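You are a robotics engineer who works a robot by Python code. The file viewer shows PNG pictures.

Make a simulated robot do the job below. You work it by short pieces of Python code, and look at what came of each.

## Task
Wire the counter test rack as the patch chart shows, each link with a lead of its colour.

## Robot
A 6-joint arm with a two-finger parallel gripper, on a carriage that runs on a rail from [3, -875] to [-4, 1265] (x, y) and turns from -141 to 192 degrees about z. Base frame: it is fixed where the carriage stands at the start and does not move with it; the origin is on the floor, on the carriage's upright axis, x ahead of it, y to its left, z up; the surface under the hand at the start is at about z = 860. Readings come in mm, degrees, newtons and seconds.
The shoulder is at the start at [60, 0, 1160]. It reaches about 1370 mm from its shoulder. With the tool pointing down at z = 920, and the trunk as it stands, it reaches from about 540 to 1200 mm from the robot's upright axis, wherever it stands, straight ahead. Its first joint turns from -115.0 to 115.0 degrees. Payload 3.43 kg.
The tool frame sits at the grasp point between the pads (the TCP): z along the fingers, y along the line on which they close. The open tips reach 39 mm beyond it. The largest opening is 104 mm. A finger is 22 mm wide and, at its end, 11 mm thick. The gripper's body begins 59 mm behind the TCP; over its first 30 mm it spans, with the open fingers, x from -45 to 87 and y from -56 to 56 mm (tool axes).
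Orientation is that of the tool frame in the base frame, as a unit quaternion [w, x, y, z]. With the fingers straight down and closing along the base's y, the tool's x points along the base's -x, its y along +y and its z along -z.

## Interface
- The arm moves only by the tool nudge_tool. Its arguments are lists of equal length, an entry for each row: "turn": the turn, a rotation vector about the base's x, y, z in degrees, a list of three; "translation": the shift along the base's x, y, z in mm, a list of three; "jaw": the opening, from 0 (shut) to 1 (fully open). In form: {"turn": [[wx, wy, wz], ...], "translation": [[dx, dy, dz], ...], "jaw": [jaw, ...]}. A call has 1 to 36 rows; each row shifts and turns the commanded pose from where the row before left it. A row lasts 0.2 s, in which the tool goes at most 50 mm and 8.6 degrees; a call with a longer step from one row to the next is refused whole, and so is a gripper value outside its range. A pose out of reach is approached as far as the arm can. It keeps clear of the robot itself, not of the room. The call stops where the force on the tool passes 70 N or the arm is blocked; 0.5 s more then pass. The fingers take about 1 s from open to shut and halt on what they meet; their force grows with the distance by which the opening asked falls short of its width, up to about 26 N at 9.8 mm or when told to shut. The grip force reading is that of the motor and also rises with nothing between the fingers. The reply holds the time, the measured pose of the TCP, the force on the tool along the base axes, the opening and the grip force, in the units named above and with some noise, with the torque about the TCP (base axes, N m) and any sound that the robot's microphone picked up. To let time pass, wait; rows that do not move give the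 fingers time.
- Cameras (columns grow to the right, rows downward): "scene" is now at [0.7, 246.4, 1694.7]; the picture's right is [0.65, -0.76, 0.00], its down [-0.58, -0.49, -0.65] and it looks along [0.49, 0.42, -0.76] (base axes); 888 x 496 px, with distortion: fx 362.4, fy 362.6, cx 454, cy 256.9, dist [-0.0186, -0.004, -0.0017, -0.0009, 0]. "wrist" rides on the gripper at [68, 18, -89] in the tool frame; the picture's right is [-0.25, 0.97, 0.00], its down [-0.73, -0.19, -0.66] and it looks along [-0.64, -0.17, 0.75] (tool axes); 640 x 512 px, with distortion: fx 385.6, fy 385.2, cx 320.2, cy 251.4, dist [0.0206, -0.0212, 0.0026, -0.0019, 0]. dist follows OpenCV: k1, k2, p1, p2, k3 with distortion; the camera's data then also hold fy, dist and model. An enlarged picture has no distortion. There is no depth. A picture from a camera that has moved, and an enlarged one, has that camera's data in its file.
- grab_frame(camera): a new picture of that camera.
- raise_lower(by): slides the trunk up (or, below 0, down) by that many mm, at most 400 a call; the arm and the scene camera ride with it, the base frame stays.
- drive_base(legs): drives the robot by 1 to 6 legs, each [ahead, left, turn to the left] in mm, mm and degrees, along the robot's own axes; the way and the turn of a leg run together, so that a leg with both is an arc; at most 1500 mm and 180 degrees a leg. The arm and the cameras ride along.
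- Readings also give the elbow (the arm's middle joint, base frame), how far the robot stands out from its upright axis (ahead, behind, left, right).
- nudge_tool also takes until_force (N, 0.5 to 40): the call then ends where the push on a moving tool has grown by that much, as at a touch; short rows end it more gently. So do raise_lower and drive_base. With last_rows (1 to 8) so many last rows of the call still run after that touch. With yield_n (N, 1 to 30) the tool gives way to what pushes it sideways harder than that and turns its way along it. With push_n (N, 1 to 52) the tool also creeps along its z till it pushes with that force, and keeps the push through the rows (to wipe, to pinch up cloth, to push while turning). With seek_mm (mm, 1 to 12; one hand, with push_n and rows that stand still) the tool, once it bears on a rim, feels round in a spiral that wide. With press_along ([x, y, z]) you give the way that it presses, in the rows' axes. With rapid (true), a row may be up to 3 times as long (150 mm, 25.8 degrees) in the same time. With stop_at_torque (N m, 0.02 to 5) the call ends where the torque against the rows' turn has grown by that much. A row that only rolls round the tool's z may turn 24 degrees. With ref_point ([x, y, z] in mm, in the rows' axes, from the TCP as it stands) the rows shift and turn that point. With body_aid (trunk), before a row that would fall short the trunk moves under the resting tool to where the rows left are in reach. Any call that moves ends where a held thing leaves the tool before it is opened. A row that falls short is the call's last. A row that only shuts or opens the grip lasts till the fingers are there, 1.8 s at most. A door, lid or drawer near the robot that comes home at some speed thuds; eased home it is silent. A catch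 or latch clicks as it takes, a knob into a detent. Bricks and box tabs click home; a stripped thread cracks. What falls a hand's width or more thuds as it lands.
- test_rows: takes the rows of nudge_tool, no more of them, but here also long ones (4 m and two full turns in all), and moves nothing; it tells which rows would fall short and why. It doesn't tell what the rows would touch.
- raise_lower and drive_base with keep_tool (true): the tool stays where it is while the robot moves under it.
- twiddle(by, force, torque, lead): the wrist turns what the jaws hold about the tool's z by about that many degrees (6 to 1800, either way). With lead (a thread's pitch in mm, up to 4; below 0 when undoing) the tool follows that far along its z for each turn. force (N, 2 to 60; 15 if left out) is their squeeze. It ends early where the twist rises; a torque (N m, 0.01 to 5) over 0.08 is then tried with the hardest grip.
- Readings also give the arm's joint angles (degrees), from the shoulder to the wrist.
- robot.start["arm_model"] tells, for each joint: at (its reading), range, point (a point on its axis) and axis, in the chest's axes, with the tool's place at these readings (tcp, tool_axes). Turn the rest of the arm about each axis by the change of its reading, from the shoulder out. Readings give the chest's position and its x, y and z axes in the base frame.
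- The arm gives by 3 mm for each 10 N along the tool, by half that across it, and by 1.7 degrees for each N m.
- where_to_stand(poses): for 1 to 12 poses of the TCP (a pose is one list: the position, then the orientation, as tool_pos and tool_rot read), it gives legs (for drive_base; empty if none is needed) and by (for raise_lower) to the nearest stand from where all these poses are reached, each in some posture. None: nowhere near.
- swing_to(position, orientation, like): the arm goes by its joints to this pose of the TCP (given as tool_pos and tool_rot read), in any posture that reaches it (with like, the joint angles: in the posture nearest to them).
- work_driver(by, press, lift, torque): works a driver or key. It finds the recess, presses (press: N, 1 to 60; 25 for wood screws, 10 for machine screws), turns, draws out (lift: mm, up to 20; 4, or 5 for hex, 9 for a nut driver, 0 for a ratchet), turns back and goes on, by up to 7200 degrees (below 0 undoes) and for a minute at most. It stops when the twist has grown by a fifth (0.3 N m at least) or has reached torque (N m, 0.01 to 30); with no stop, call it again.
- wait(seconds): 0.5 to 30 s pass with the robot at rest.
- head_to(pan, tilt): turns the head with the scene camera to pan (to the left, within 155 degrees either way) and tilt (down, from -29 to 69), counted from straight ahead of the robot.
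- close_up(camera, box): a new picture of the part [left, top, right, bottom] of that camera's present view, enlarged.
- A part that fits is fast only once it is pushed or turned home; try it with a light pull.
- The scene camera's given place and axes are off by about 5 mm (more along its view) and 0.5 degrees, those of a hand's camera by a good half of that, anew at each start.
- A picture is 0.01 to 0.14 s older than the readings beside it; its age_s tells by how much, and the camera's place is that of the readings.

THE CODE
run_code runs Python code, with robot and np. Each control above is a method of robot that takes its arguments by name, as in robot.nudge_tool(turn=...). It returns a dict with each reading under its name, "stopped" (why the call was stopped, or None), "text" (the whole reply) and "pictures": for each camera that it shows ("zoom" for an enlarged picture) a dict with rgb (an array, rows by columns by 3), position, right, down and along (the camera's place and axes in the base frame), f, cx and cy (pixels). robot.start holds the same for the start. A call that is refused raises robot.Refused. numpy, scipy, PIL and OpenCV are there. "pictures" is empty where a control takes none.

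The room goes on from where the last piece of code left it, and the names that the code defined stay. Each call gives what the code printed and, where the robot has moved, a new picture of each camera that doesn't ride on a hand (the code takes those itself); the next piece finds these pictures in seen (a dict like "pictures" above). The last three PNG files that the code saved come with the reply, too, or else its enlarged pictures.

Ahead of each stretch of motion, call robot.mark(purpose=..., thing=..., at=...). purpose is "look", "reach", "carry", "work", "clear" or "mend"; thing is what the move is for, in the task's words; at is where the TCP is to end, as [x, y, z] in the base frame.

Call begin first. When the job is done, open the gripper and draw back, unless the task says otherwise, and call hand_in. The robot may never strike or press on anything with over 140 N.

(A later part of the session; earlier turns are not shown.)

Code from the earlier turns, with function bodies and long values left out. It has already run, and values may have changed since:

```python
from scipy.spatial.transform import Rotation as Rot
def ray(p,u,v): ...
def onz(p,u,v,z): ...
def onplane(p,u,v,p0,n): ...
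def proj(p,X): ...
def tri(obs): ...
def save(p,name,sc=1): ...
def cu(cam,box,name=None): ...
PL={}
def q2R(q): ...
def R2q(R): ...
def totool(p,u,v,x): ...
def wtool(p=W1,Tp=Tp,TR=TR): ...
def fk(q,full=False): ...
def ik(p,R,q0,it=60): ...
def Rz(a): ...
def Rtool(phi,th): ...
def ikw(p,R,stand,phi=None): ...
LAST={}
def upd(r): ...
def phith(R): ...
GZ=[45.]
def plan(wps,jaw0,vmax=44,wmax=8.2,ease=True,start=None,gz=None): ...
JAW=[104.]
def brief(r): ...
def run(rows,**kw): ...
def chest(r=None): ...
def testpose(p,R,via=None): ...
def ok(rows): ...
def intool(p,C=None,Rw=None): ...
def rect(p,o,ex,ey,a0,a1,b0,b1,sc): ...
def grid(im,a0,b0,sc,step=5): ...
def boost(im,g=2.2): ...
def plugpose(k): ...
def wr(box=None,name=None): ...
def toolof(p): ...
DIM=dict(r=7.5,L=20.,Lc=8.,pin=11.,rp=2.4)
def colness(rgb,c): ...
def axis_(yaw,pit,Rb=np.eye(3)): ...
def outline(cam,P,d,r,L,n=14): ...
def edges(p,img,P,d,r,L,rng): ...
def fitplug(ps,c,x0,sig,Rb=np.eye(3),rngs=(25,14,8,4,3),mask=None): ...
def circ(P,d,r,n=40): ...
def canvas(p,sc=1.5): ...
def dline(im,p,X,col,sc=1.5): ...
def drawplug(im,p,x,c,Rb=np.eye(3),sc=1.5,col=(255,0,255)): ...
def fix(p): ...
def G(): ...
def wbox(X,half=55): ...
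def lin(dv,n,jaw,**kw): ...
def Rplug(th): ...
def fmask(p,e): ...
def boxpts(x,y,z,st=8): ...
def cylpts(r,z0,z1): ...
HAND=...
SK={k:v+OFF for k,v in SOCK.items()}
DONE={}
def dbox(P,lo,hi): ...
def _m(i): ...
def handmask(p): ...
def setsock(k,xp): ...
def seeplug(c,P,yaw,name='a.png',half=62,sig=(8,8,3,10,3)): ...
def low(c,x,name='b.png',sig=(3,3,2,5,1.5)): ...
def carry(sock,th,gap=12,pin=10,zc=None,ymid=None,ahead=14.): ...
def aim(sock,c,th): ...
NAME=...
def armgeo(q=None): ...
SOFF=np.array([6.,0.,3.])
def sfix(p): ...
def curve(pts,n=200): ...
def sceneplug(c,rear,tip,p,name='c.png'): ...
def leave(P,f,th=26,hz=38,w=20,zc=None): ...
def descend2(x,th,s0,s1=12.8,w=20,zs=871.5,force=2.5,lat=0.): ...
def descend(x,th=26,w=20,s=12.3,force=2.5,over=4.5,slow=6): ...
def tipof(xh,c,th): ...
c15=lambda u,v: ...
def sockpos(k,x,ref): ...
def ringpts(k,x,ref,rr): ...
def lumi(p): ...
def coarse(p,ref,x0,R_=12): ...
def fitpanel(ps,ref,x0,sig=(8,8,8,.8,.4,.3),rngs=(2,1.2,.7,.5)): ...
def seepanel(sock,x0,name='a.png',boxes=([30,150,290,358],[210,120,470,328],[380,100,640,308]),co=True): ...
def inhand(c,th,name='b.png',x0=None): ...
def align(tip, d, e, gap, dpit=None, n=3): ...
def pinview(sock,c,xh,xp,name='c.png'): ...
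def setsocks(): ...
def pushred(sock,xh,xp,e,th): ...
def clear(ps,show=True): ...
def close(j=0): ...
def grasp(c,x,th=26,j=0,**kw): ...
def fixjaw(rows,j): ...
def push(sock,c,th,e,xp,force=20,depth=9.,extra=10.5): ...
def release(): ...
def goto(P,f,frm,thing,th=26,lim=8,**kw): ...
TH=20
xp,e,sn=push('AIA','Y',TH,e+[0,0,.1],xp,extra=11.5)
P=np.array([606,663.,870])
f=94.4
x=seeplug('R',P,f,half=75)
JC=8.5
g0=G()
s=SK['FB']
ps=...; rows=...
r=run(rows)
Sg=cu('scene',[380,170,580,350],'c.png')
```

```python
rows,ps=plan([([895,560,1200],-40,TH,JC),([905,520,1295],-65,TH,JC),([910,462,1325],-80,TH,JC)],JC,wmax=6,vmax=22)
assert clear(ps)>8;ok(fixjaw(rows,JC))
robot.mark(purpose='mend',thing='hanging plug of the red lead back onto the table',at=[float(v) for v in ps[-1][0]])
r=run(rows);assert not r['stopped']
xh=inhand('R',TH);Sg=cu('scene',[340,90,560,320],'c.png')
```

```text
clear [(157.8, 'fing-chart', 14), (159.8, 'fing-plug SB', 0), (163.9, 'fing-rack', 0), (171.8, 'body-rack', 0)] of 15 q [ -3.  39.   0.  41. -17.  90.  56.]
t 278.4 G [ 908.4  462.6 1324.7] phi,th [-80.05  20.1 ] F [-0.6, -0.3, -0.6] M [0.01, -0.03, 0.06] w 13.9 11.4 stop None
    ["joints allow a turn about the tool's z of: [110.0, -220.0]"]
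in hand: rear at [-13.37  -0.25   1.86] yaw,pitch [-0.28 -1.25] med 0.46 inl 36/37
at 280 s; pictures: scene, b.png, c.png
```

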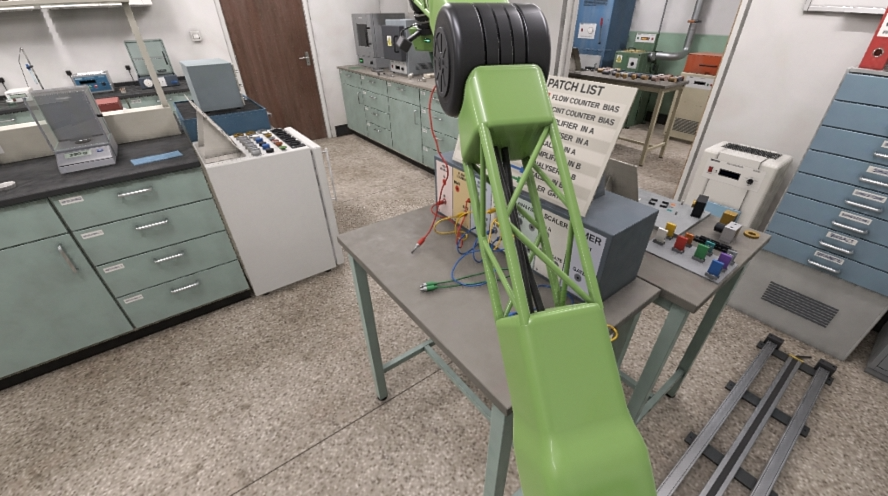

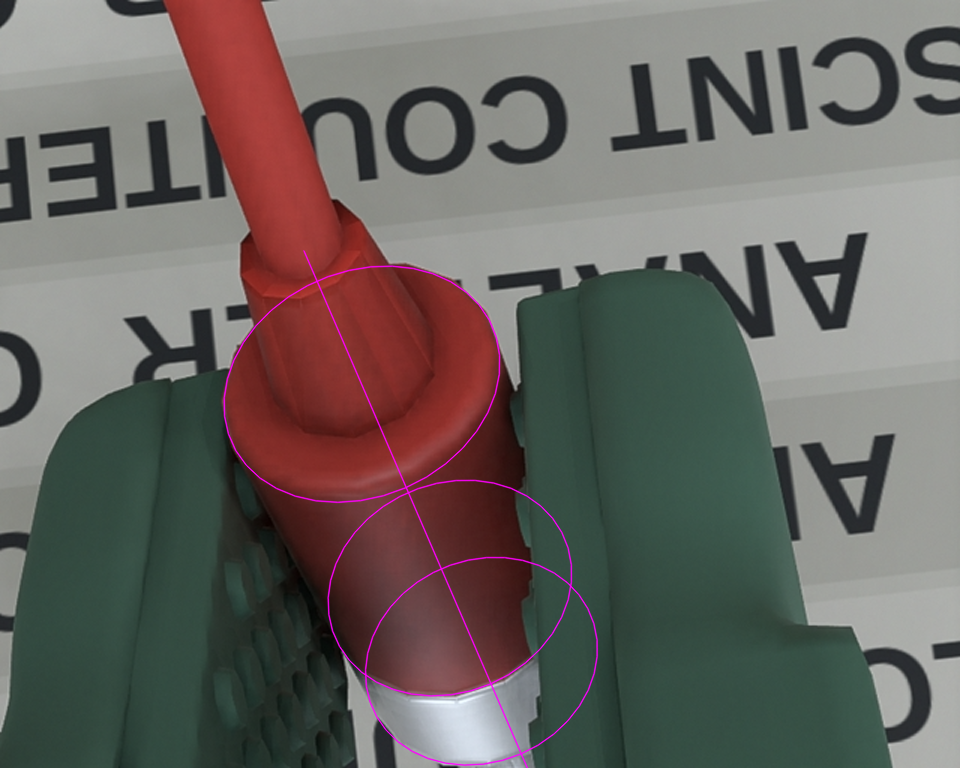

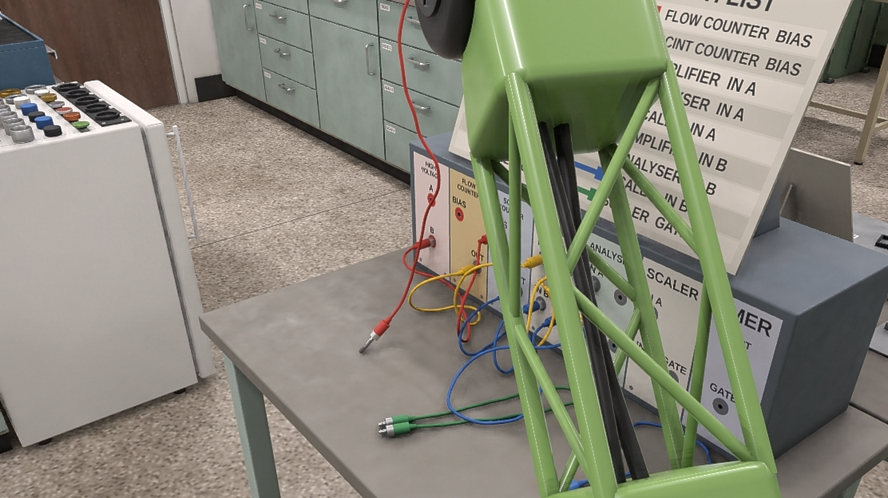

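```python
ge=np.array([s[0],s[1]+12+31+14.5,s[2]-.5])
rows,ps=plan([([935,458,1200],-88,TH,JC),([ge[0],ge[1]+12,1050],-89.6,TH+.5,JC),(ge,-89.6,TH+.6,JC)],JC,wmax=6,vmax=28)
assert clear(ps)>8;ok(fixjaw(rows,JC))
robot.mark(purpose='carry',thing='red lead to FLOW COUNTER BIAS',at=[float(v) for v in ps[-1][0]])
r=run(rows);assert not r['stopped']
xh,xp,e=aim('FB','R',TH);Sg=cu('scene',[340,180,500,300],'c.png')
```

```text
clear [(46.5, 'box-rack', 13), (47.3, 'fing-rack', 13), (56.9, 'box-chart', 13), (57.3, 'body-rack', 13)] of 14 q [ -4.  47.   0.  64. -22.  62.  77.]
t 282.8 G [966.9 438.3 995.1] phi,th [-89.48  20.28] F [-0.5, 0.0, -0.6] M [-0.02, -0.01, 0.02] w 13.9 12.2 stop None
    ["joints allow a turn about the tool's z of: [90.0, -250.0]"]
in hand: rear at [-13.21  -0.3    1.69] yaw,pitch [-0.28 -1.65] med 0.44 inl 30/31
panel [964.16 380.41 995.23   0.41   0.02   0.22] FO:24/0.13 SB:30/0.33 SO:30/0.07 AIB:13/0.15 s2-:20/0.13 s3+:7/0.28 HVB:19/0.32 FB:16/0.12 FO:25/0.12 s1-:20/0.16 HVA:40/0.04 HVB:31/0.43
socket - tip [ -2.58 -12.52  -0.05] dir [ 0.004 -1.    -0.024]
at 292 s; pictures: scene, b.png, a.png, c.png
```

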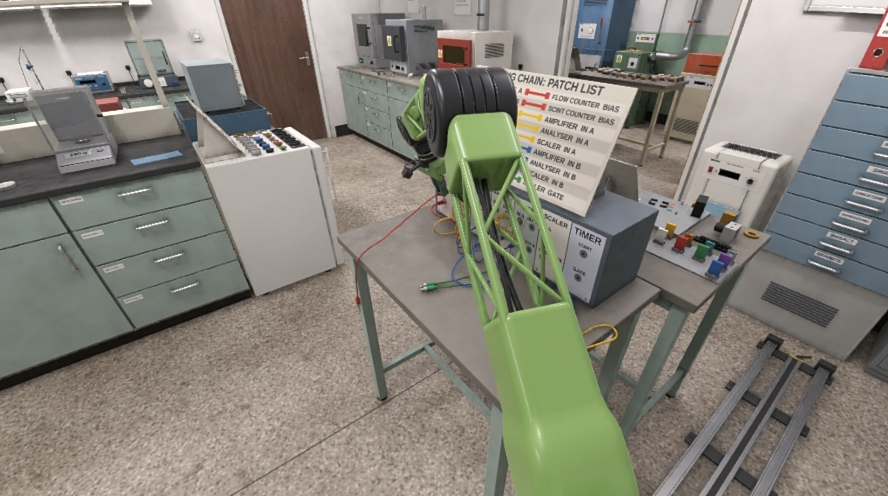

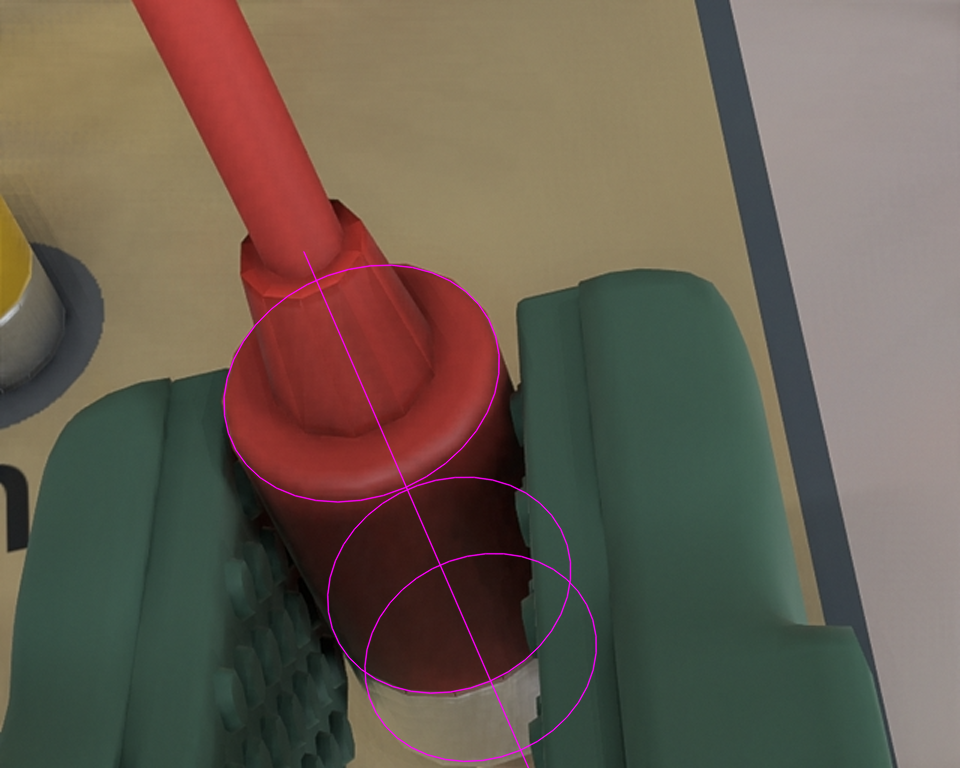

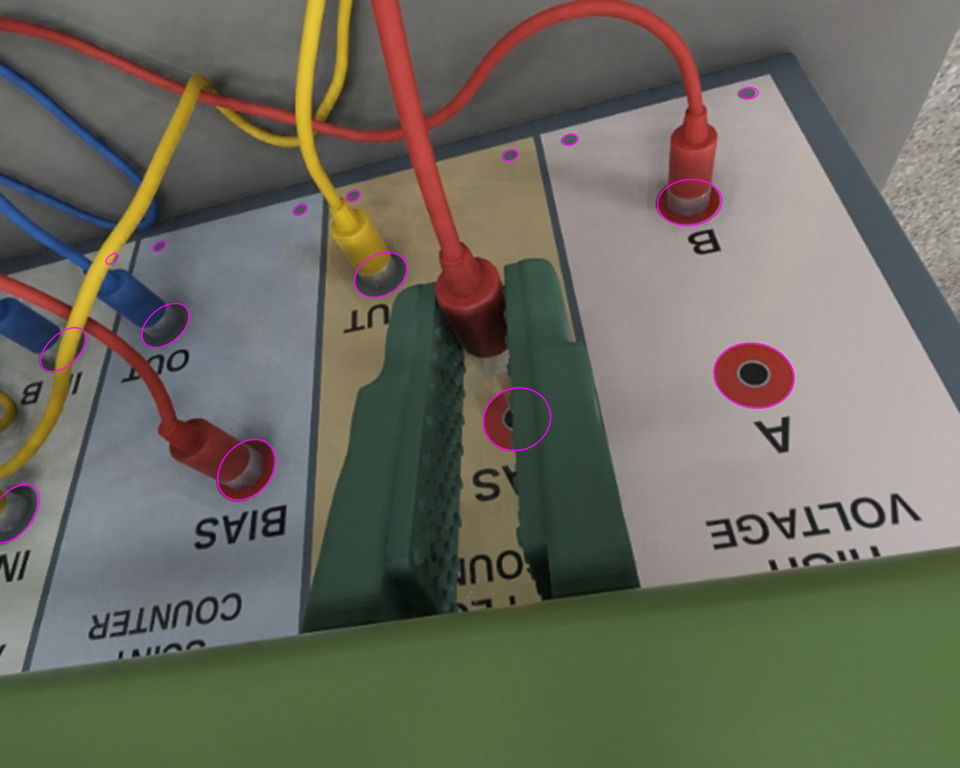

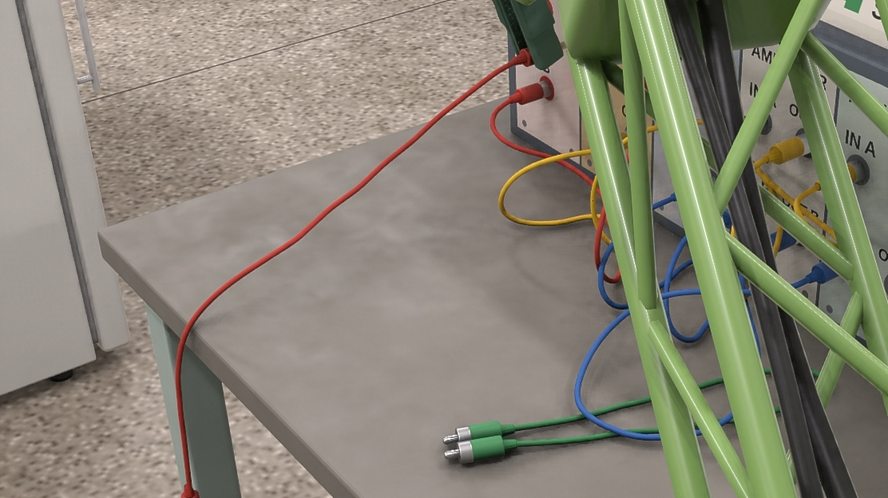

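```python
def pushred(sock,xh,xp,e,th):
    tip,d=tipof(xh,'R',th);d=d+[0,0,.006]
    tr,tu=align(tip,d,e,3.5)
    more=[[.01,-1.6,0]]*5+[[.018,-3,0]]*8
    robot.mark(purpose='work',thing='plug red lead into '+NAME[sock],at=[float(v) for v in LAST['p']+e+[0,-30,0]])
    r=run(dict(turn=tu+[[0,0,0]]*len(more),translation=tr+more,jaw=[JAW[0]/104]*8+[0]*(len(more)-5)),until_force=10)
    xh,xp,e=aim(sock,'R',th)
    if e[1]>15:
        n=int(np.ceil((30.2-e[1]+12)/1.7))
        r=run(dict(turn=[[0,0,0]]*n,translation=[[.01,-1.7,0]]*n,jaw=[0]*n),until_force=21)
        xh,xp,e=aim(sock,'R',th)
    return xh,xp,e
xh,xp,e=aim('FB','R',TH)
xh,xp,e=pushred('FB',xh,xp,e,TH);Sg=cu('scene',[320,190,480,330],'c.png')
```

```text
in hand: rear at [-13.06  -0.29   1.52] yaw,pitch [-0.28 -1.38] med 0.51 inl 31/31
panel [964.15 380.42 995.23   0.42   0.01   0.22] FO:24/0.15 SB:30/0.33 SO:30/0.06 AIB:13/0.16 s2-:20/0.15 s3+:8/0.23 HVB:19/0.32 FB:16/0.13 FO:25/0.12 s1-:20/0.16 HVA:40/0.04 HVB:31/0.44
socket - tip [ -2.59 -12.36  -0.16] dir [ 0.004 -1.    -0.019]
t 305.0 G [964.8 407.5 996.1] phi,th [-89.54  20.54] F [1.3, 1.5, 0.2] M [-0.01, -0.04, 0.05] w 13.9 25.7 stop stopped in row 15: the force on the tool changed by as much as was asked; the commanded pose now lies on the row's line, as far along as the tool got
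    ["joints allow a turn about the tool's z of: [90.0, -240.0]", "stopped in row 15: the force on the tool changed by as much as was asked; the commanded pose now lies on the row's line, as far along as the tool got"]
in hand: rear at [-12.67  -0.35   0.88] yaw,pitch [-0.35  0.28] med 0.63 inl 32/35
panel [964.31 381.34 996.96   0.6   -0.15   0.14] FO:15/0.08 SB:30/0.31 SO:30/0.02 FB:7/0.06 FO:30/0.08 HVA:40/0.04
socket - tip [-0.17 19.74 -0.73] dir [ 0.002 -1.     0.014]
t 308.1 G [964.2 397.3 995.8] phi,th [-89.61  20.28] F [1.7, 9.4, 0.5] M [0.27, -0.01, 0.09] w 13.9 25.5 stop stopped in row 13: the force on the tool changed by as much as was asked; the commanded pose now lies on the row's line, as far along as the tool got
    ["joints allow a turn about the tool's z of: [90.0, -240.0]", 'heard: snap', "stopped in row 13: the force on the tool changed by as much as was asked; the commanded pose now lies on the row's line, as far along as the tool got"]
in hand: rear at [-13.07  -0.25   1.38] yaw,pitch [-0.33 -0.84] med 0.43 inl 30/32
panel [963.69 381.35 996.31   0.49  -0.11   0.2 ] SB:30/0.29 SO:30/0.04 FB:6/0.08 FO:16/0.08 HVA:40/0.04
socket - tip [-0.28 29.57 -0.18] dir [ 0.001 -1.    -0.01 ]
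at 308 s; pictures: scene, b.png, a.png, c.png
```

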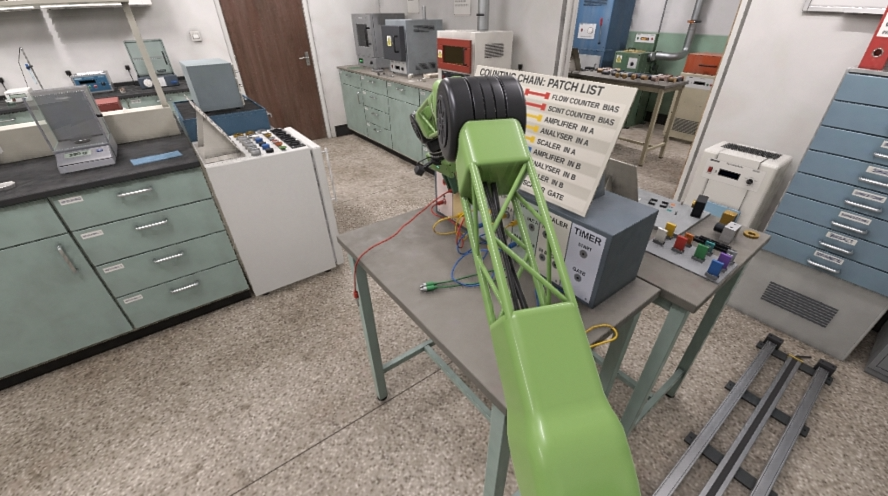

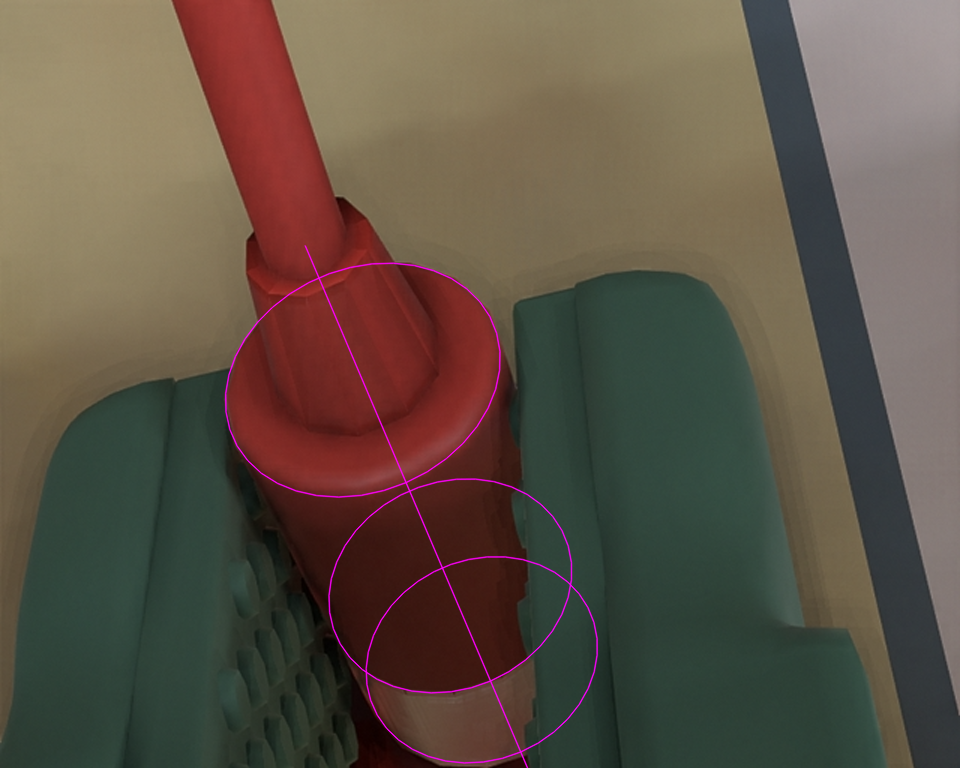

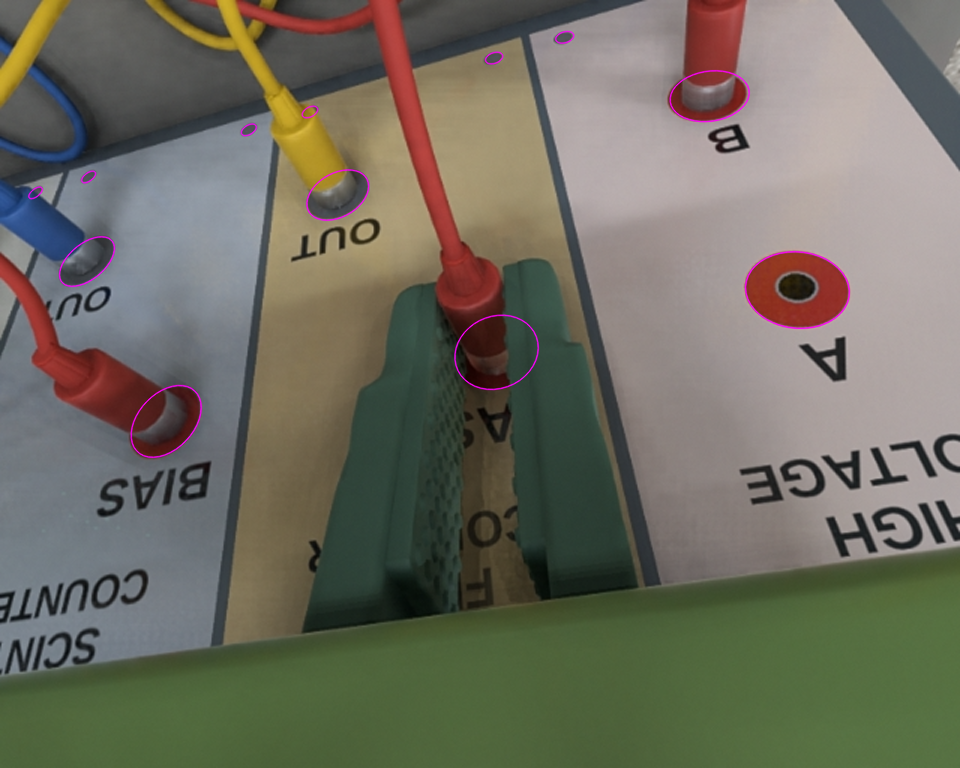

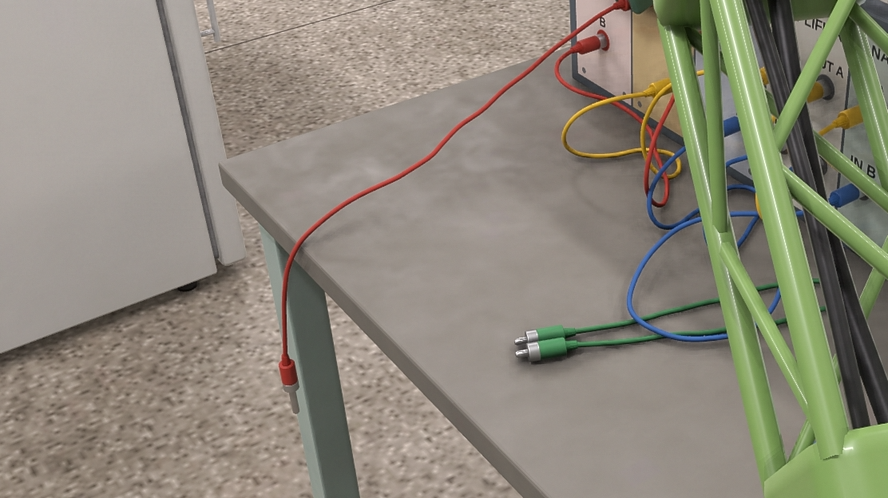

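```python
DONE['FB']='R'
print(DONE); print(SK)
print(LAST['p'],LAST['R'],LAST['w'])
print({k:v for k,v in LAST['r'].items() if k not in('pictures','text')})
r=robot.grab_frame(camera='scene')
from PIL import Image
Image.fromarray(r['pictures']['scene']['rgb']).resize((1776,992)).save('s.png')
```

```text
{'NIB': 'B', 'AOB': 'B', 'NIA': 'Y', 'AOA': 'Y', 'HVB': 'R', 'SB': 'R', 'AIB': 'B', 'SO': 'B', 'FO': 'Y', 'AIA': 'Y', 'FB': 'R'}
{'HVA': array([1034.5,  382.3,  996.8]), 'HVB': array([1034.5,  382.3,  926.8]), 'FB': array([964.454, 381.925, 996.8  ]), 'FO': array([920.298, 381.689, 926.8  ]), 'SB': array([872.33 , 381.432, 996.8  ]), 'SO': array([828.174, 381.196, 926.8  ]), 'AIA': array([780.206, 380.939, 996.8  ]), 'AOA': array([736.05 , 380.703, 996.8  ]), 'AIB': array([780.206, 380.939, 926.8  ]), 'AOB': array([736.05 , 380.703, 926.8  ]), 'NIA': array([688.598, 380.57 , 996.8  ]), 'NOA': array([644.426, 380.448, 996.8  ]), 'NIB': array([688.598, 380.57 , 926.8  ]), 'NOB': array([644.426, 380.448, 926.8  ]), 'CIA': array([596.439, 380.316, 996.8  ]), 'CIB': array([596.439, 380.316, 926.8  ]), 'CG': array([552.266, 380.195, 926.8  ]), 'TS': array([482.193, 380.002, 996.8  ]), 'TG': array([482.193, 380.002, 926.8  ])}
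[ 964.1  403.7 1013.2] [[-0.004  1.     0.008]
 [ 0.938  0.007 -0.347]
 [-0.347  0.006 -0.938]] 13.9
{'stopped': "stopped in row 13: the force on the tool changed by as much as was asked; the commanded pose now lies on the row's line, as far along as the tool got", 'time': 308.1, 'tool_pos': [964.1, 403.7, 1013.2], 'tool_rot': [0.127, 0.694, 0.698, -0.122], 'wrist_force': [1.7, 9.4, 0.5], 'moment': [0.27, -0.01, 0.09], 'grip_width': 13.9, 'grip_force': 25.5, 'joint angles': [-1.4, 48.7, 0.0, 61.0, -20.7, 63.0, 74.0], 'elbow': [551.8, 662.8, 1324.8], "joints allow a turn about the tool's z of": [90.0, -240.0], 'trunk travel left (down, up)': [-519.0, 471.0], 'robot x, y, heading': [-2.6, 906.9, -25.4], 'stands out': [1141.0, 375.0, 587.0, 1875.0], 'chest position': [-3.0, 909.3, 904.3], 'chest axes': [[0.9034, -0.4287, 0.0001], [0.4287, 0.9034, -0.0003], [0.0001, 0.0003, 1.0]], 'head pan, tilt': [-11.9, 33.9], 'heard': 'snap', 'stopped in row 13': "the force on the tool changed by as much as was asked; the commanded pose now lies on the row's line, as far along as the tool got"}
at 308 s; pictures: s.png
```

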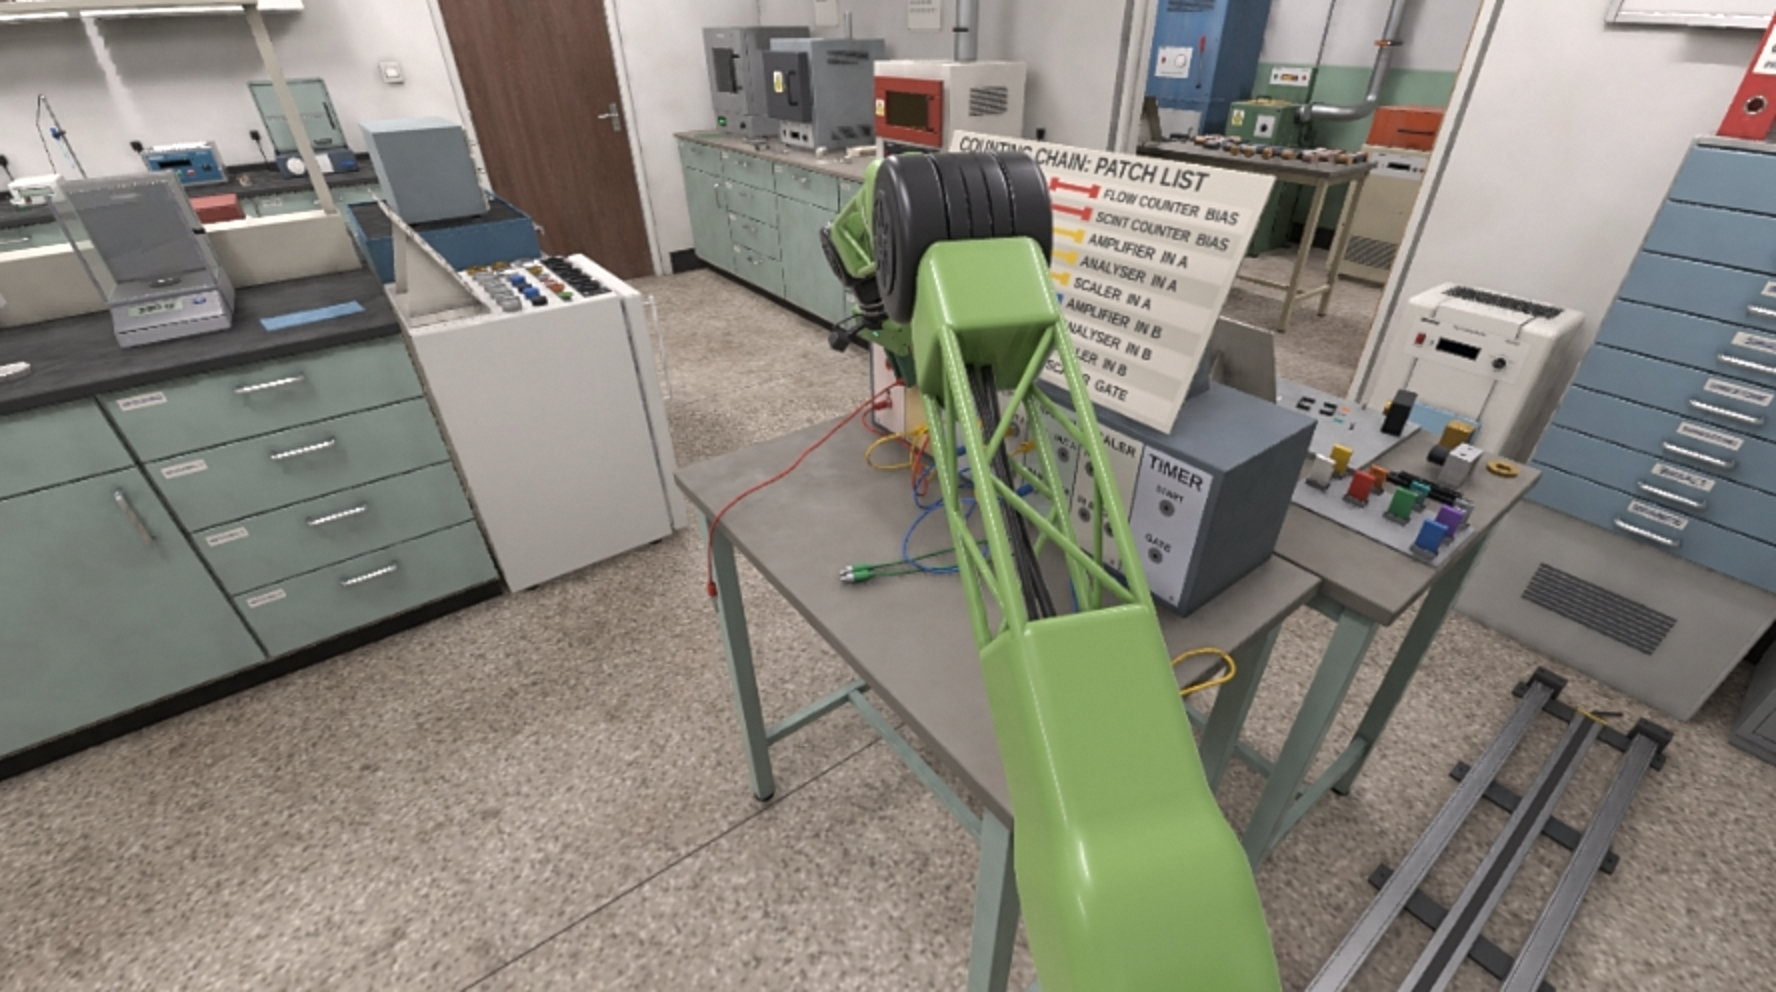

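```python
print({k:(v.min(0).round(),v.max(0).round(),len(v)) for k,v in HAND.items()}, SOFF, DIM)
S1=cu('scene',[326,236,396,310],'a.png')
print({k:v for k,v in S1.items() if k!='rgb'},S1['rgb'].shape)
```

```text
{'fing': (array([-11., -25., -70.]), array([11., 25., 19.]), 358), 'body': (array([ -30.,  -57., -120.]), array([ 30.,  57., -60.]), 2132), 'box': (array([ -46.,  -22., -130.]), array([-30.,  22., -65.]), 134), 'cam': (array([  58.,    2., -119.]), array([103.,  39., -80.]), 98), 'fl': (array([ -46.,  -46., -180.]), array([  46.,   46., -120.]), 240)} [6. 0. 3.] {'r': 6.85, 'L': 19.25, 'Lc': 8.3, 'pin': 10.0, 'rp': 2.2}
{'position': array([  99.3, 1055.2, 1462.4]), 'right': array([-0.606, -0.795,  0.   ]), 'down': array([-0.444,  0.338, -0.83 ]), 'along': array([ 0.66 , -0.503, -0.558]), 'f': 2434.3, 'cx': 1069.7, 'cy': 140.4, 'age_s': 0.115} (498, 888, 3)
at 308 s; pictures: a.png
```

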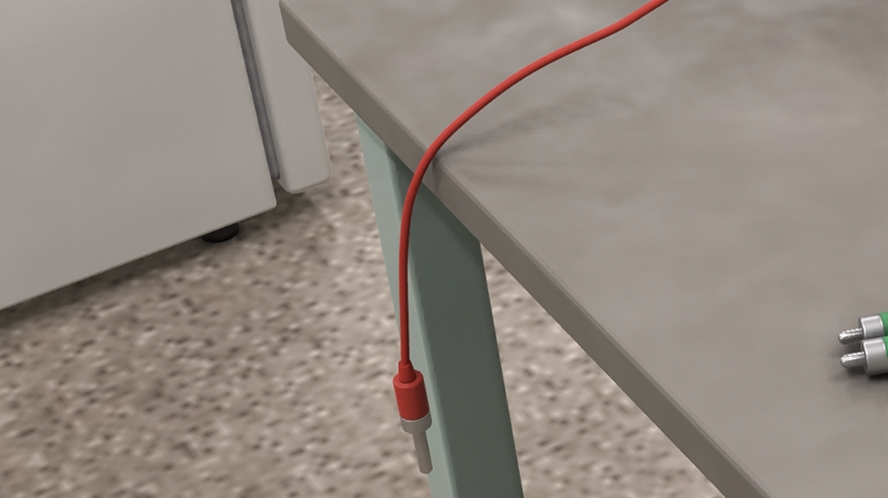

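```python
Sf=sfix(S1)
E=onz(Sf,433,151,866.5);print('edge crossing',E)
def ray(p,u,v):
    d=np.array(p['along'])+(u-p['cx'])/p['f']*np.array(p['right'])+(v-p['cy'])/p['f']*np.array(p['down']);return np.array(p['position']),d/np.linalg.norm(d)
for x in (930,950,970,990,1010):
    o=[]
    for px in ((408,380),(416,426),(426,471)):
        c,d=ray(Sf,*px);o.append((c+d*(x-c[0])/d[0]).round(0))
    print(x,o)
for px in ((281,5),(440,160),(740,497)): print('edge',onz(Sf,*px,863.5))
def Rabf(a,b,f):
    t=np.hypot(a,b)
    if t<1e-9: return Rtool(f,0)
    ax=np.cross([0,0,-1.],[a/t,b/t,0]);return Rot.from_rotvec(ax*np.radians(t)).as_matrix()@Rtool(f,0)
print(np.abs(Rabf(26*np.cos(1),26*np.sin(1),np.degrees(1))-Rtool(np.degrees(1),26)).max(), np.abs(Rabf(45.25,-45.25,135)-Rtool(135,-64)).max())
def qstand(g,R,stand,q0=None):
    p=np.array(g,float)-GZ[0]*R[:,2]
    if q0 is None: return ikw(p,R,stand)
    y,h,cz=stand;Rc=Rz(h);return ik(Rc.T@(p-[-3,y,cz]),Rc.T@R,q0)
POS={'hang':((960,768,760),Rtool(135,-64),[-15,60,0,80,-130,45,-30]),
'HVA':((1034,400,997),Rtool(-90,26),None),'HVAup':((1034,470,1010),Rtool(-90,26),None),
'B3a':((532,570,870),Rtool(85,26),None),'B3b':((498,573,870),Rtool(85,26),None),
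'Y3a':((423,632,870),Rtool(79,20),None),'Y3b':((390,639,870),Rtool(79,20),None),'Y3bup':((390,639,930),Rtool(70,20),None),
'G':((735,655,870),Rtool(70,26),None),'TG':((482,397,927),Rtool(-90,26),None),'TGup':((482,450,960),Rtool(-80,26),None),'TGmid':((520,540,960),Rtool(0,26),None),
'CIA':((596,397,997),Rtool(-90,20),None)}
for st in [(1000,-25.4,904),(1000,-25.4,1000),(1050,-25.4,1000),(1050,-25.4,1100),(1000,-25.4,1100)]:
    print(st)
    for k,(g,R,q0) in POS.items():
        q,e=qstand(g,R,st,q0);pl,Rl=fk(q);pc,Rc=chest()
        t=''
        print('  ',k,q.round(),round(e,1))
```

```text
edge crossing [975.181 742.142 866.5  ]
930 [array([930., 787., 789.]), array([930., 788., 763.]), array([930., 787., 737.])]
950 [array([950., 781., 773.]), array([950., 781., 746.]), array([950., 781., 719.])]
970 [array([970., 774., 757.]), array([970., 775., 729.]), array([970., 774., 702.])]
990 [array([990., 768., 740.]), array([990., 768., 712.]), array([990., 768., 684.])]
1010 [array([1010.,  761.,  724.]), array([1010.,  762.,  695.]), array([1010.,  761.,  666.])]
edge [1140.211  744.512  863.5  ]
edge [971.188 741.178 863.5  ]
edge [704.372 748.933 863.5  ]
1.1102230246251565e-16 0.0001072373801971338
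(1000, -25.4, 904)
   hang [ -21.   53.    0.  109. -131.   51.  -15.] 0.0
   HVA [  0.  61.   0.  34. -24.  75.  69.] 0.0
   HVAup [ -3.  56.   0.  44. -25.  72.  74.] 0.0
   B3a [  22.   33.    0.  116.   25.   51. -151.] 0.0
   B3b [  24.   32.    0.  120.   24.   50. -154.] 0.0
   Y3a [  25.   26.    0.  133.   27.   36. -153.] 0.0
   Y3b [  27.   25.    0.  137.   27.   35. -155.] 0.0
   Y3bup [  28.   19.    0.  135.   26.   40. -145.] 0.0
   G [   7.   38.    0.  106.   35.   48. -129.] 0.0
   TG [ 23.  27.   0. 121. -54.  21.  92.] 0.0
   TGup [ 21.  22.   0. 125. -52.  18.  82.] 0.0
   TGmid [ 25.  20.   0. 128.  55.  24. -99.] 0.0
   CIA [ 17.  28.   0. 104. -25.  36.  66.] 0.0
(1000, -25.4, 1000)
   hang [ -21.   60.    0.  108. -135.   55.   -9.] 0.0
   HVA [  0.  62.   0.  43. -26.  65.  73.] 0.0
   HVAup [ -3.  58.   0.  51. -27.  63.  78.] 0.0
   B3a [  22.   41.    0.  119.   29.   42. -157.] 0.0
   B3b [  24.   40.    0.  122.   29.   41. -160.] 0.0
   Y3a [  25.   35.    0.  136.   37.   26. -165.] 0.0
   Y3b [  27.   35.    0.  140.   39.   24. -169.] 0.0
   Y3bup [  28.   28.    0.  139.   36.   29. -157.] 0.0
   G [   7.   44.    0.  108.   40.   41. -137.] 0.0
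   TG [ 23.  34.   0. 124. -84.  17. 122.] 0.0
   TGup [ 21.  29.   0. 129. -91.  14. 123.] 0.0
   TGmid [  25.   28.    0.  132.   83.   20. -130.] 0.0
   CIA [ 17.  33.   0. 109. -33.  28.  75.] 0.0
(1050, -25.4, 1000)
   hang [ -17.   60.    0.  107. -138.   54.   -9.] 0.0
   HVA [  3.  66.   0.  34. -24.  69.  69.] 0.0
   HVAup [ -1.  61.   0.  45. -26.  65.  74.] 0.0
   B3a [  24.   42.    0.  114.   26.   46. -156.] 0.0
   B3b [  26.   41.    0.  117.   25.   44. -159.] 0.0
   Y3a [  28.   36.    0.  131.   31.   30. -161.] 0.0
   Y3b [  30.   36.    0.  135.   32.   28. -165.] 0.0
   Y3bup [  31.   30.    0.  134.   31.   32. -155.] 0.0
   G [  10.   45.    0.  104.   37.   44. -136.] 0.0
   TG [ 25.  36.   0. 119. -75.  17. 111.] 0.0
   TGup [ 24.  31.   0. 125. -82.  13. 110.] 0.0
   TGmid [  28.   30.    0.  127.   73.   22. -122.] 0.0
   CIA [ 20.  35.   0. 104. -30.  29.  69.] 0.0
(1050, -25.4, 1100)
   hang [ -17.   68.    0.  104. -140.   58.   -6.] 0.0
   HVA [  3.  69.   0.  40. -26.  61.  73.] 0.0
   HVAup [ -1.  64.   0.  50. -28.  58.  79.] 0.0
   B3a [  24.   50.    0.  114.   30.   39. -162.] 0.0
   B3b [  26.   49.    0.  118.   30.   37. -165.] 0.0
   Y3a [  28.   46.    0.  132.   44.   21. -176.] 0.0
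   Y3b [  30.   46.    0.  135.   48.   19. -182.] 0.0
   Y3bup [  31.   39.    0.  136.   45.   23. -171.] 0.0
   G [  10.   52.    0.  105.   43.   39. -143.] 0.0
   TG [  25.   44.    0.  121. -108.   17.  144.] 0.0
   TGup [  24.   39.    0.  127. -124.   16.  153.] 0.0
   TGmid [  28.   39.    0.  130.  102.   21. -153.] 0.0
   CIA [ 20.  42.   0. 107. -41.  22.  82.] 0.0
(1000, -25.4, 1100)
   hang [ -21.   68.    0.  104. -137.   59.   -6.] 0.0
   HVA [  0.  65.   0.  48. -28.  58.  77.] 0.0
   HVAup [ -3.  62.   0.  56. -29.  56.  83.] 0.0
   B3a [  22.   49.    0.  119.   34.   35. -165.] 0.0
   B3b [  24.   48.    0.  123.   35.   33. -168.] 0.0
   Y3a [  25.   45.    0.  137.   57.   18. -187.] 0.0
   Y3b [  27.   45.    0.  140.   64.   17. -195.] 0.0
   Y3bup [  28.   39.    0.  141.   57.   20. -180.] 0.0
   G [   7.   51.    0.  109.   47.   36. -145.] 0.0
   TG [  23.   42.    0.  126. -115.   19.  155.] 0.0
   TGup [  21.   38.    0.  132. -129.   18.  162.] 0.0
   TGmid [  25.   38.    0.  135.  115.   22. -163.] 0.0
   CIA [ 17.  40.   0. 112. -47.  20.  90.] 0.0
at 308 s; pictures: none, as the robot has not moved
```

```python
POS['hang']=((976,772,739),Rtool(135,-64),[-15,60,0,80,-130,45,-30])
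POS['hangpre']=(np.array([976,772,739])-70*Rtool(135,-64)[:,2],Rtool(135,-64),[-15,60,0,80,-130,45,-30])
pc,Rc=chest()
def tq(q):
    q0=np.array(LAST['r']['joint angles']);pp,RR=LAST['p'],LAST['R'];tr=[];tu=[]
    for u in np.linspace(0,1,9)[1:]:
        pl,Rl=fk(q0+(q-q0)*u);a,b=pc+Rc@pl,Rc@Rl
        tr.append([float(x) for x in a-pp]);tu.append([float(x) for x in np.degrees(Rot.from_matrix(b@RR.T).as_rotvec())]);pp,RR=a,b
    return robot.test_rows(turn=tu,translation=tr,jaw=[1]*len(tr))['text']
for st in [(1060,-25.4,904),(1060,-25.4,940)]:
    print(st)
    for k,(g,R,q0) in POS.items():
        q,e=qstand(g,R,st,q0)
        print('  ',k,q.round(),round(e,1),tq(q)[:150])
```

```text
(1060, -25.4, 904)
   hang [ -17.   55.    0.  106. -135.   50.  -15.] 0.0 would fall short: row 8 (row 8: the arm would meet the robot's body; short by 37.0 mm and 13.0 degrees; the last pose is in reach with the trunk moved
   HVA [  3.  69.   0.  14. -23.  84.  61.] 1.4 every row is in reach
   HVAup [ -0.  60.   0.  34. -24.  75.  69.] 0.0 every row is in reach
   B3a [  25.   36.    0.  111.   22.   55. -152.] 0.0 would fall short: row 6, 7, 8 (row 6: the arm would meet the robot's body; short by 44.0 mm and 17.0 degrees; no clear posture reaches the last pose f
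   B3b [  27.   35.    0.  114.   22.   54. -154.] 0.0 would fall short: row 5, 6, 7, 8 (row 5: the arm would meet the robot's body; short by 9.0 mm and 3.0 degrees; no clear posture reaches the last pose 
   Y3a [  28.   28.    0.  128.   23.   40. -152.] 0.0 would fall short: row 5, 6, 7, 8 (row 5: the arm would meet the robot's body; short by 27.0 mm and 8.0 degrees; no clear posture reaches the last pose
   Y3b [  30.   27.    0.  131.   23.   39. -155.] 0.0 would fall short: row 5, 6, 7, 8 (row 5: the arm would meet the robot's body; short by 52.0 mm and 15.0 degrees; no clear posture reaches the last pos
   Y3bup [  31.   22.    0.  129.   23.   44. -146.] 0.0 would fall short: row 5, 6, 7, 8 (row 5: the arm would meet the robot's body; short by 61.0 mm and 17.0 degrees; no clear posture reaches the last pos
   G [  11.   40.    0.  101.   32.   52. -129.] 0.0 every row is in reach
   TG [ 26.  29.   0. 115. -48.  22.  82.] 0.0 would fall short: row 6, 7, 8 (row 6: the arm would meet the robot's body; short by 60.0 mm and 0.0 degrees; no clear posture reaches the last pose fr
   TGup [ 24.  24.   0. 120. -45.  18.  71.] 0.0 would fall short: row 6, 7, 8 (row 6: the arm would meet the robot's body; short by 39.0 mm and 1.0 degrees; no clear posture reaches the last pose fr
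   TGmid [ 28.  23.   0. 122.  50.  28. -97.] 0.0 would fall short: row 5, 6, 7, 8 (row 5: the arm would meet the robot's body; short by 20.0 mm and 4.0 degrees; no clear posture reaches the last pose
   CIA [ 20.  31.   0.  99. -23.  38.  61.] 0.0 would fall short: row 7, 8 (row 7: the arm would meet the robot's body; short by 32.0 mm and 0.0 degrees; the last pose is in reach with the trunk mov
   hangpre [ -20.   51.    0.  113. -134.   52.  -13.] 0.0 would fall short: row 7, 8 (row 7: the arm would meet the robot's body; short by 44.0 mm and 19.0 degrees; the last pose is in reach with the trunk mo
(1060, -25.4, 940)
   hang [ -17.   58.    0.  106. -136.   51.  -13.] 0.0 would fall short: row 8 (row 8: the arm would meet the robot's body; short by 37.0 mm and 13.0 degrees; the last pose is in reach with the trunk moved
   HVA [  3.  67.   0.  23. -23.  78.  64.] 0.0 every row is in reach
   HVAup [ -0.  60.   0.  39. -25.  71.  71.] 0.0 every row is in reach
   B3a [  25.   38.    0.  112.   23.   52. -153.] 0.0 would fall short: row 6, 7, 8 (row 6: the arm would meet the robot's body; short by 45.0 mm and 17.0 degrees; no clear posture reaches the last pose f
   B3b [  27.   37.    0.  115.   23.   50. -155.] 0.0 would fall short: row 5, 6, 7, 8 (row 5: the arm would meet the robot's body; short by 9.0 mm and 3.0 degrees; no clear posture reaches the last pose 
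   Y3a [  28.   31.    0.  129.   25.   36. -155.] 0.0 would fall short: row 5, 6, 7, 8 (row 5: the arm would meet the robot's body; short by 27.0 mm and 8.0 degrees; no clear posture reaches the last pose
   Y3b [  30.   30.    0.  132.   25.   35. -158.] 0.0 would fall short: row 5, 6, 7, 8 (row 5: the arm would meet the robot's body; short by 53.0 mm and 15.0 degrees; no clear posture reaches the last pos
   Y3bup [  31.   25.    0.  131.   25.   40. -149.] 0.0 would fall short: row 5, 6, 7, 8 (row 5: the arm would meet the robot's body; short by 63.0 mm and 17.0 degrees; no clear posture reaches the last pos
   G [  11.   42.    0.  102.   34.   49. -132.] 0.0 every row is in reach
   TG [ 26.  32.   0. 116. -56.  19.  90.] 0.0 would fall short: row 6, 7, 8 (row 6: the arm would meet the robot's body; short by 61.0 mm and 0.0 degrees; no clear posture reaches the last pose fr
   TGup [ 24.  27.   0. 121. -55.  16.  82.] 0.0 would fall short: row 6, 7, 8 (row 6: the arm would meet the robot's body; short by 39.0 mm and 1.0 degrees; no clear posture reaches the last pose fr
   TGmid [  28.   26.    0.  124.   57.   25. -105.] 0.0 would fall short: row 5, 6, 7, 8 (row 5: the arm would meet the robot's body; short by 19.0 mm and 4.0 degrees; no clear posture reaches the last pose
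   CIA [ 20.  33.   0. 101. -25.  35.  63.] 0.0 would fall short: row 7, 8 (row 7: the arm would meet the robot's body; short by 32.0 mm and 0.0 degrees; the last pose is in reach with the trunk mov
   hangpre [ -20.   54.    0.  113. -135.   54.  -10.] 0.0 would fall short: row 7, 8 (row 7: the arm would meet the robot's body; short by 44.0 mm and 18.0 degrees; the last pose is in reach with the trunk mo
at 308 s; pictures: scene
```

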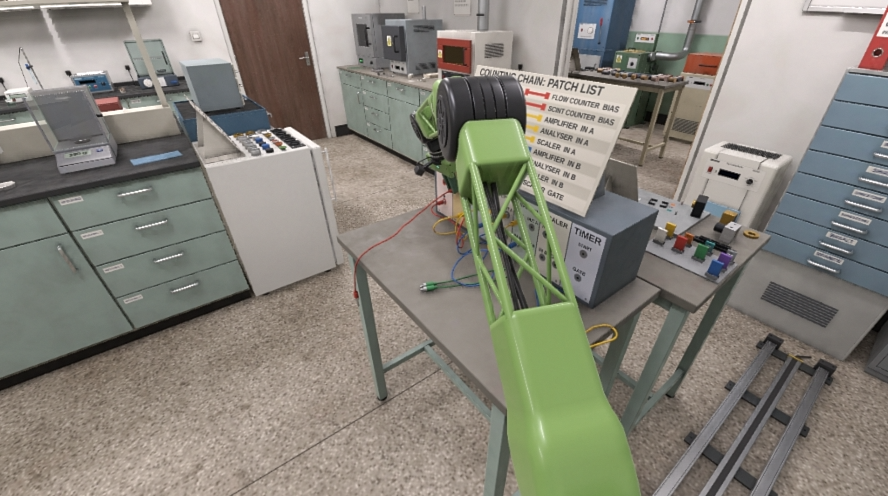

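```python
st=(1060,-25.4,904)
for k in ['hang','hangpre','CIA','B3a']:
    g,R,q0=POS[k];q,e=qstand(g,R,st,q0);print(k,tq(q))
q0=np.array(LAST['r']['joint angles'])
for j2,j3 in((30,110),(45,100),(55,106),(60,60),(48,61)):
    o=[]
    for sg in(-1,1):
        lo,hi=5,60
        for _ in range(6):
            m=(lo+hi)/2;q=q0.copy();q[0]=sg*m;q[1]=j2;q[3]=j3
            if 'every row' in tq(q): lo=m
            else: hi=m
        o.append(sg*round(lo,1))
    print(j2,j3,o)
def pose(k):
    g,R,_=POS[k];p=np.array(g,float)-GZ[0]*R[:,2];x=Rot.from_matrix(R).as_quat();return [float(v) for v in p]+[float(x[3]),float(x[0]),float(x[1]),float(x[2])]
for ks in (['hang','hangpre','HVA'],['B3a','B3b','Y3a','Y3b','G','TG','TGmid','CIA'],['hang','hangpre','HVA','B3a','B3b','Y3a','Y3b','G','TG','TGmid','CIA']):
    print(ks,robot.where_to_stand(poses=[pose(k) for k in ks])['text'])
```

```text
hang would fall short: row 8 (row 8: the arm would meet the robot's body; short by 37.0 mm and 13.0 degrees; the last pose is in reach with the trunk moved by 50.0 mm; with body_aid the robot looks for a place from which the rows are in reach)
hangpre would fall short: row 7, 8 (row 7: the arm would meet the robot's body; short by 44.0 mm and 19.0 degrees; the last pose is in reach with the trunk moved by 50.0 mm; with body_aid the robot looks for a place from which the rows are in reach)
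CIA would fall short: row 7, 8 (row 7: the arm would meet the robot's body; short by 32.0 mm and 0.0 degrees; the last pose is in reach with the trunk moved by 50.0 mm; with body_aid the robot looks for a place from which the rows are in reach)
B3a would fall short: row 6, 7, 8 (row 6: the arm would meet the robot's body; short by 44.0 mm and 17.0 degrees; no clear posture reaches the last pose from here; with body_aid the robot looks for a place from which the rows are in reach)
30 110 [-15.3, 16.2]
45 100 [-15.3, 16.2]
55 106 [-15.3, 16.2]
60 60 [-15.3, 15.3]
48 61 [-15.3, 16.2]
['hang', 'hangpre', 'HVA'] legs: [[23.3, -49.0, 0.0], [0.0, 0.0, 15.0]]
by: 100.0
['B3a', 'B3b', 'Y3a', 'Y3b', 'G', 'TG', 'TGmid', 'CIA'] legs: [[0.0, 0.0, -15.0]]
by: 0.0
['hang', 'hangpre', 'HVA', 'B3a', 'B3b', 'Y3a', 'Y3b', 'G', 'TG', 'TGmid', 'CIA'] legs: None
by: None
at 308 s; pictures: scene
```

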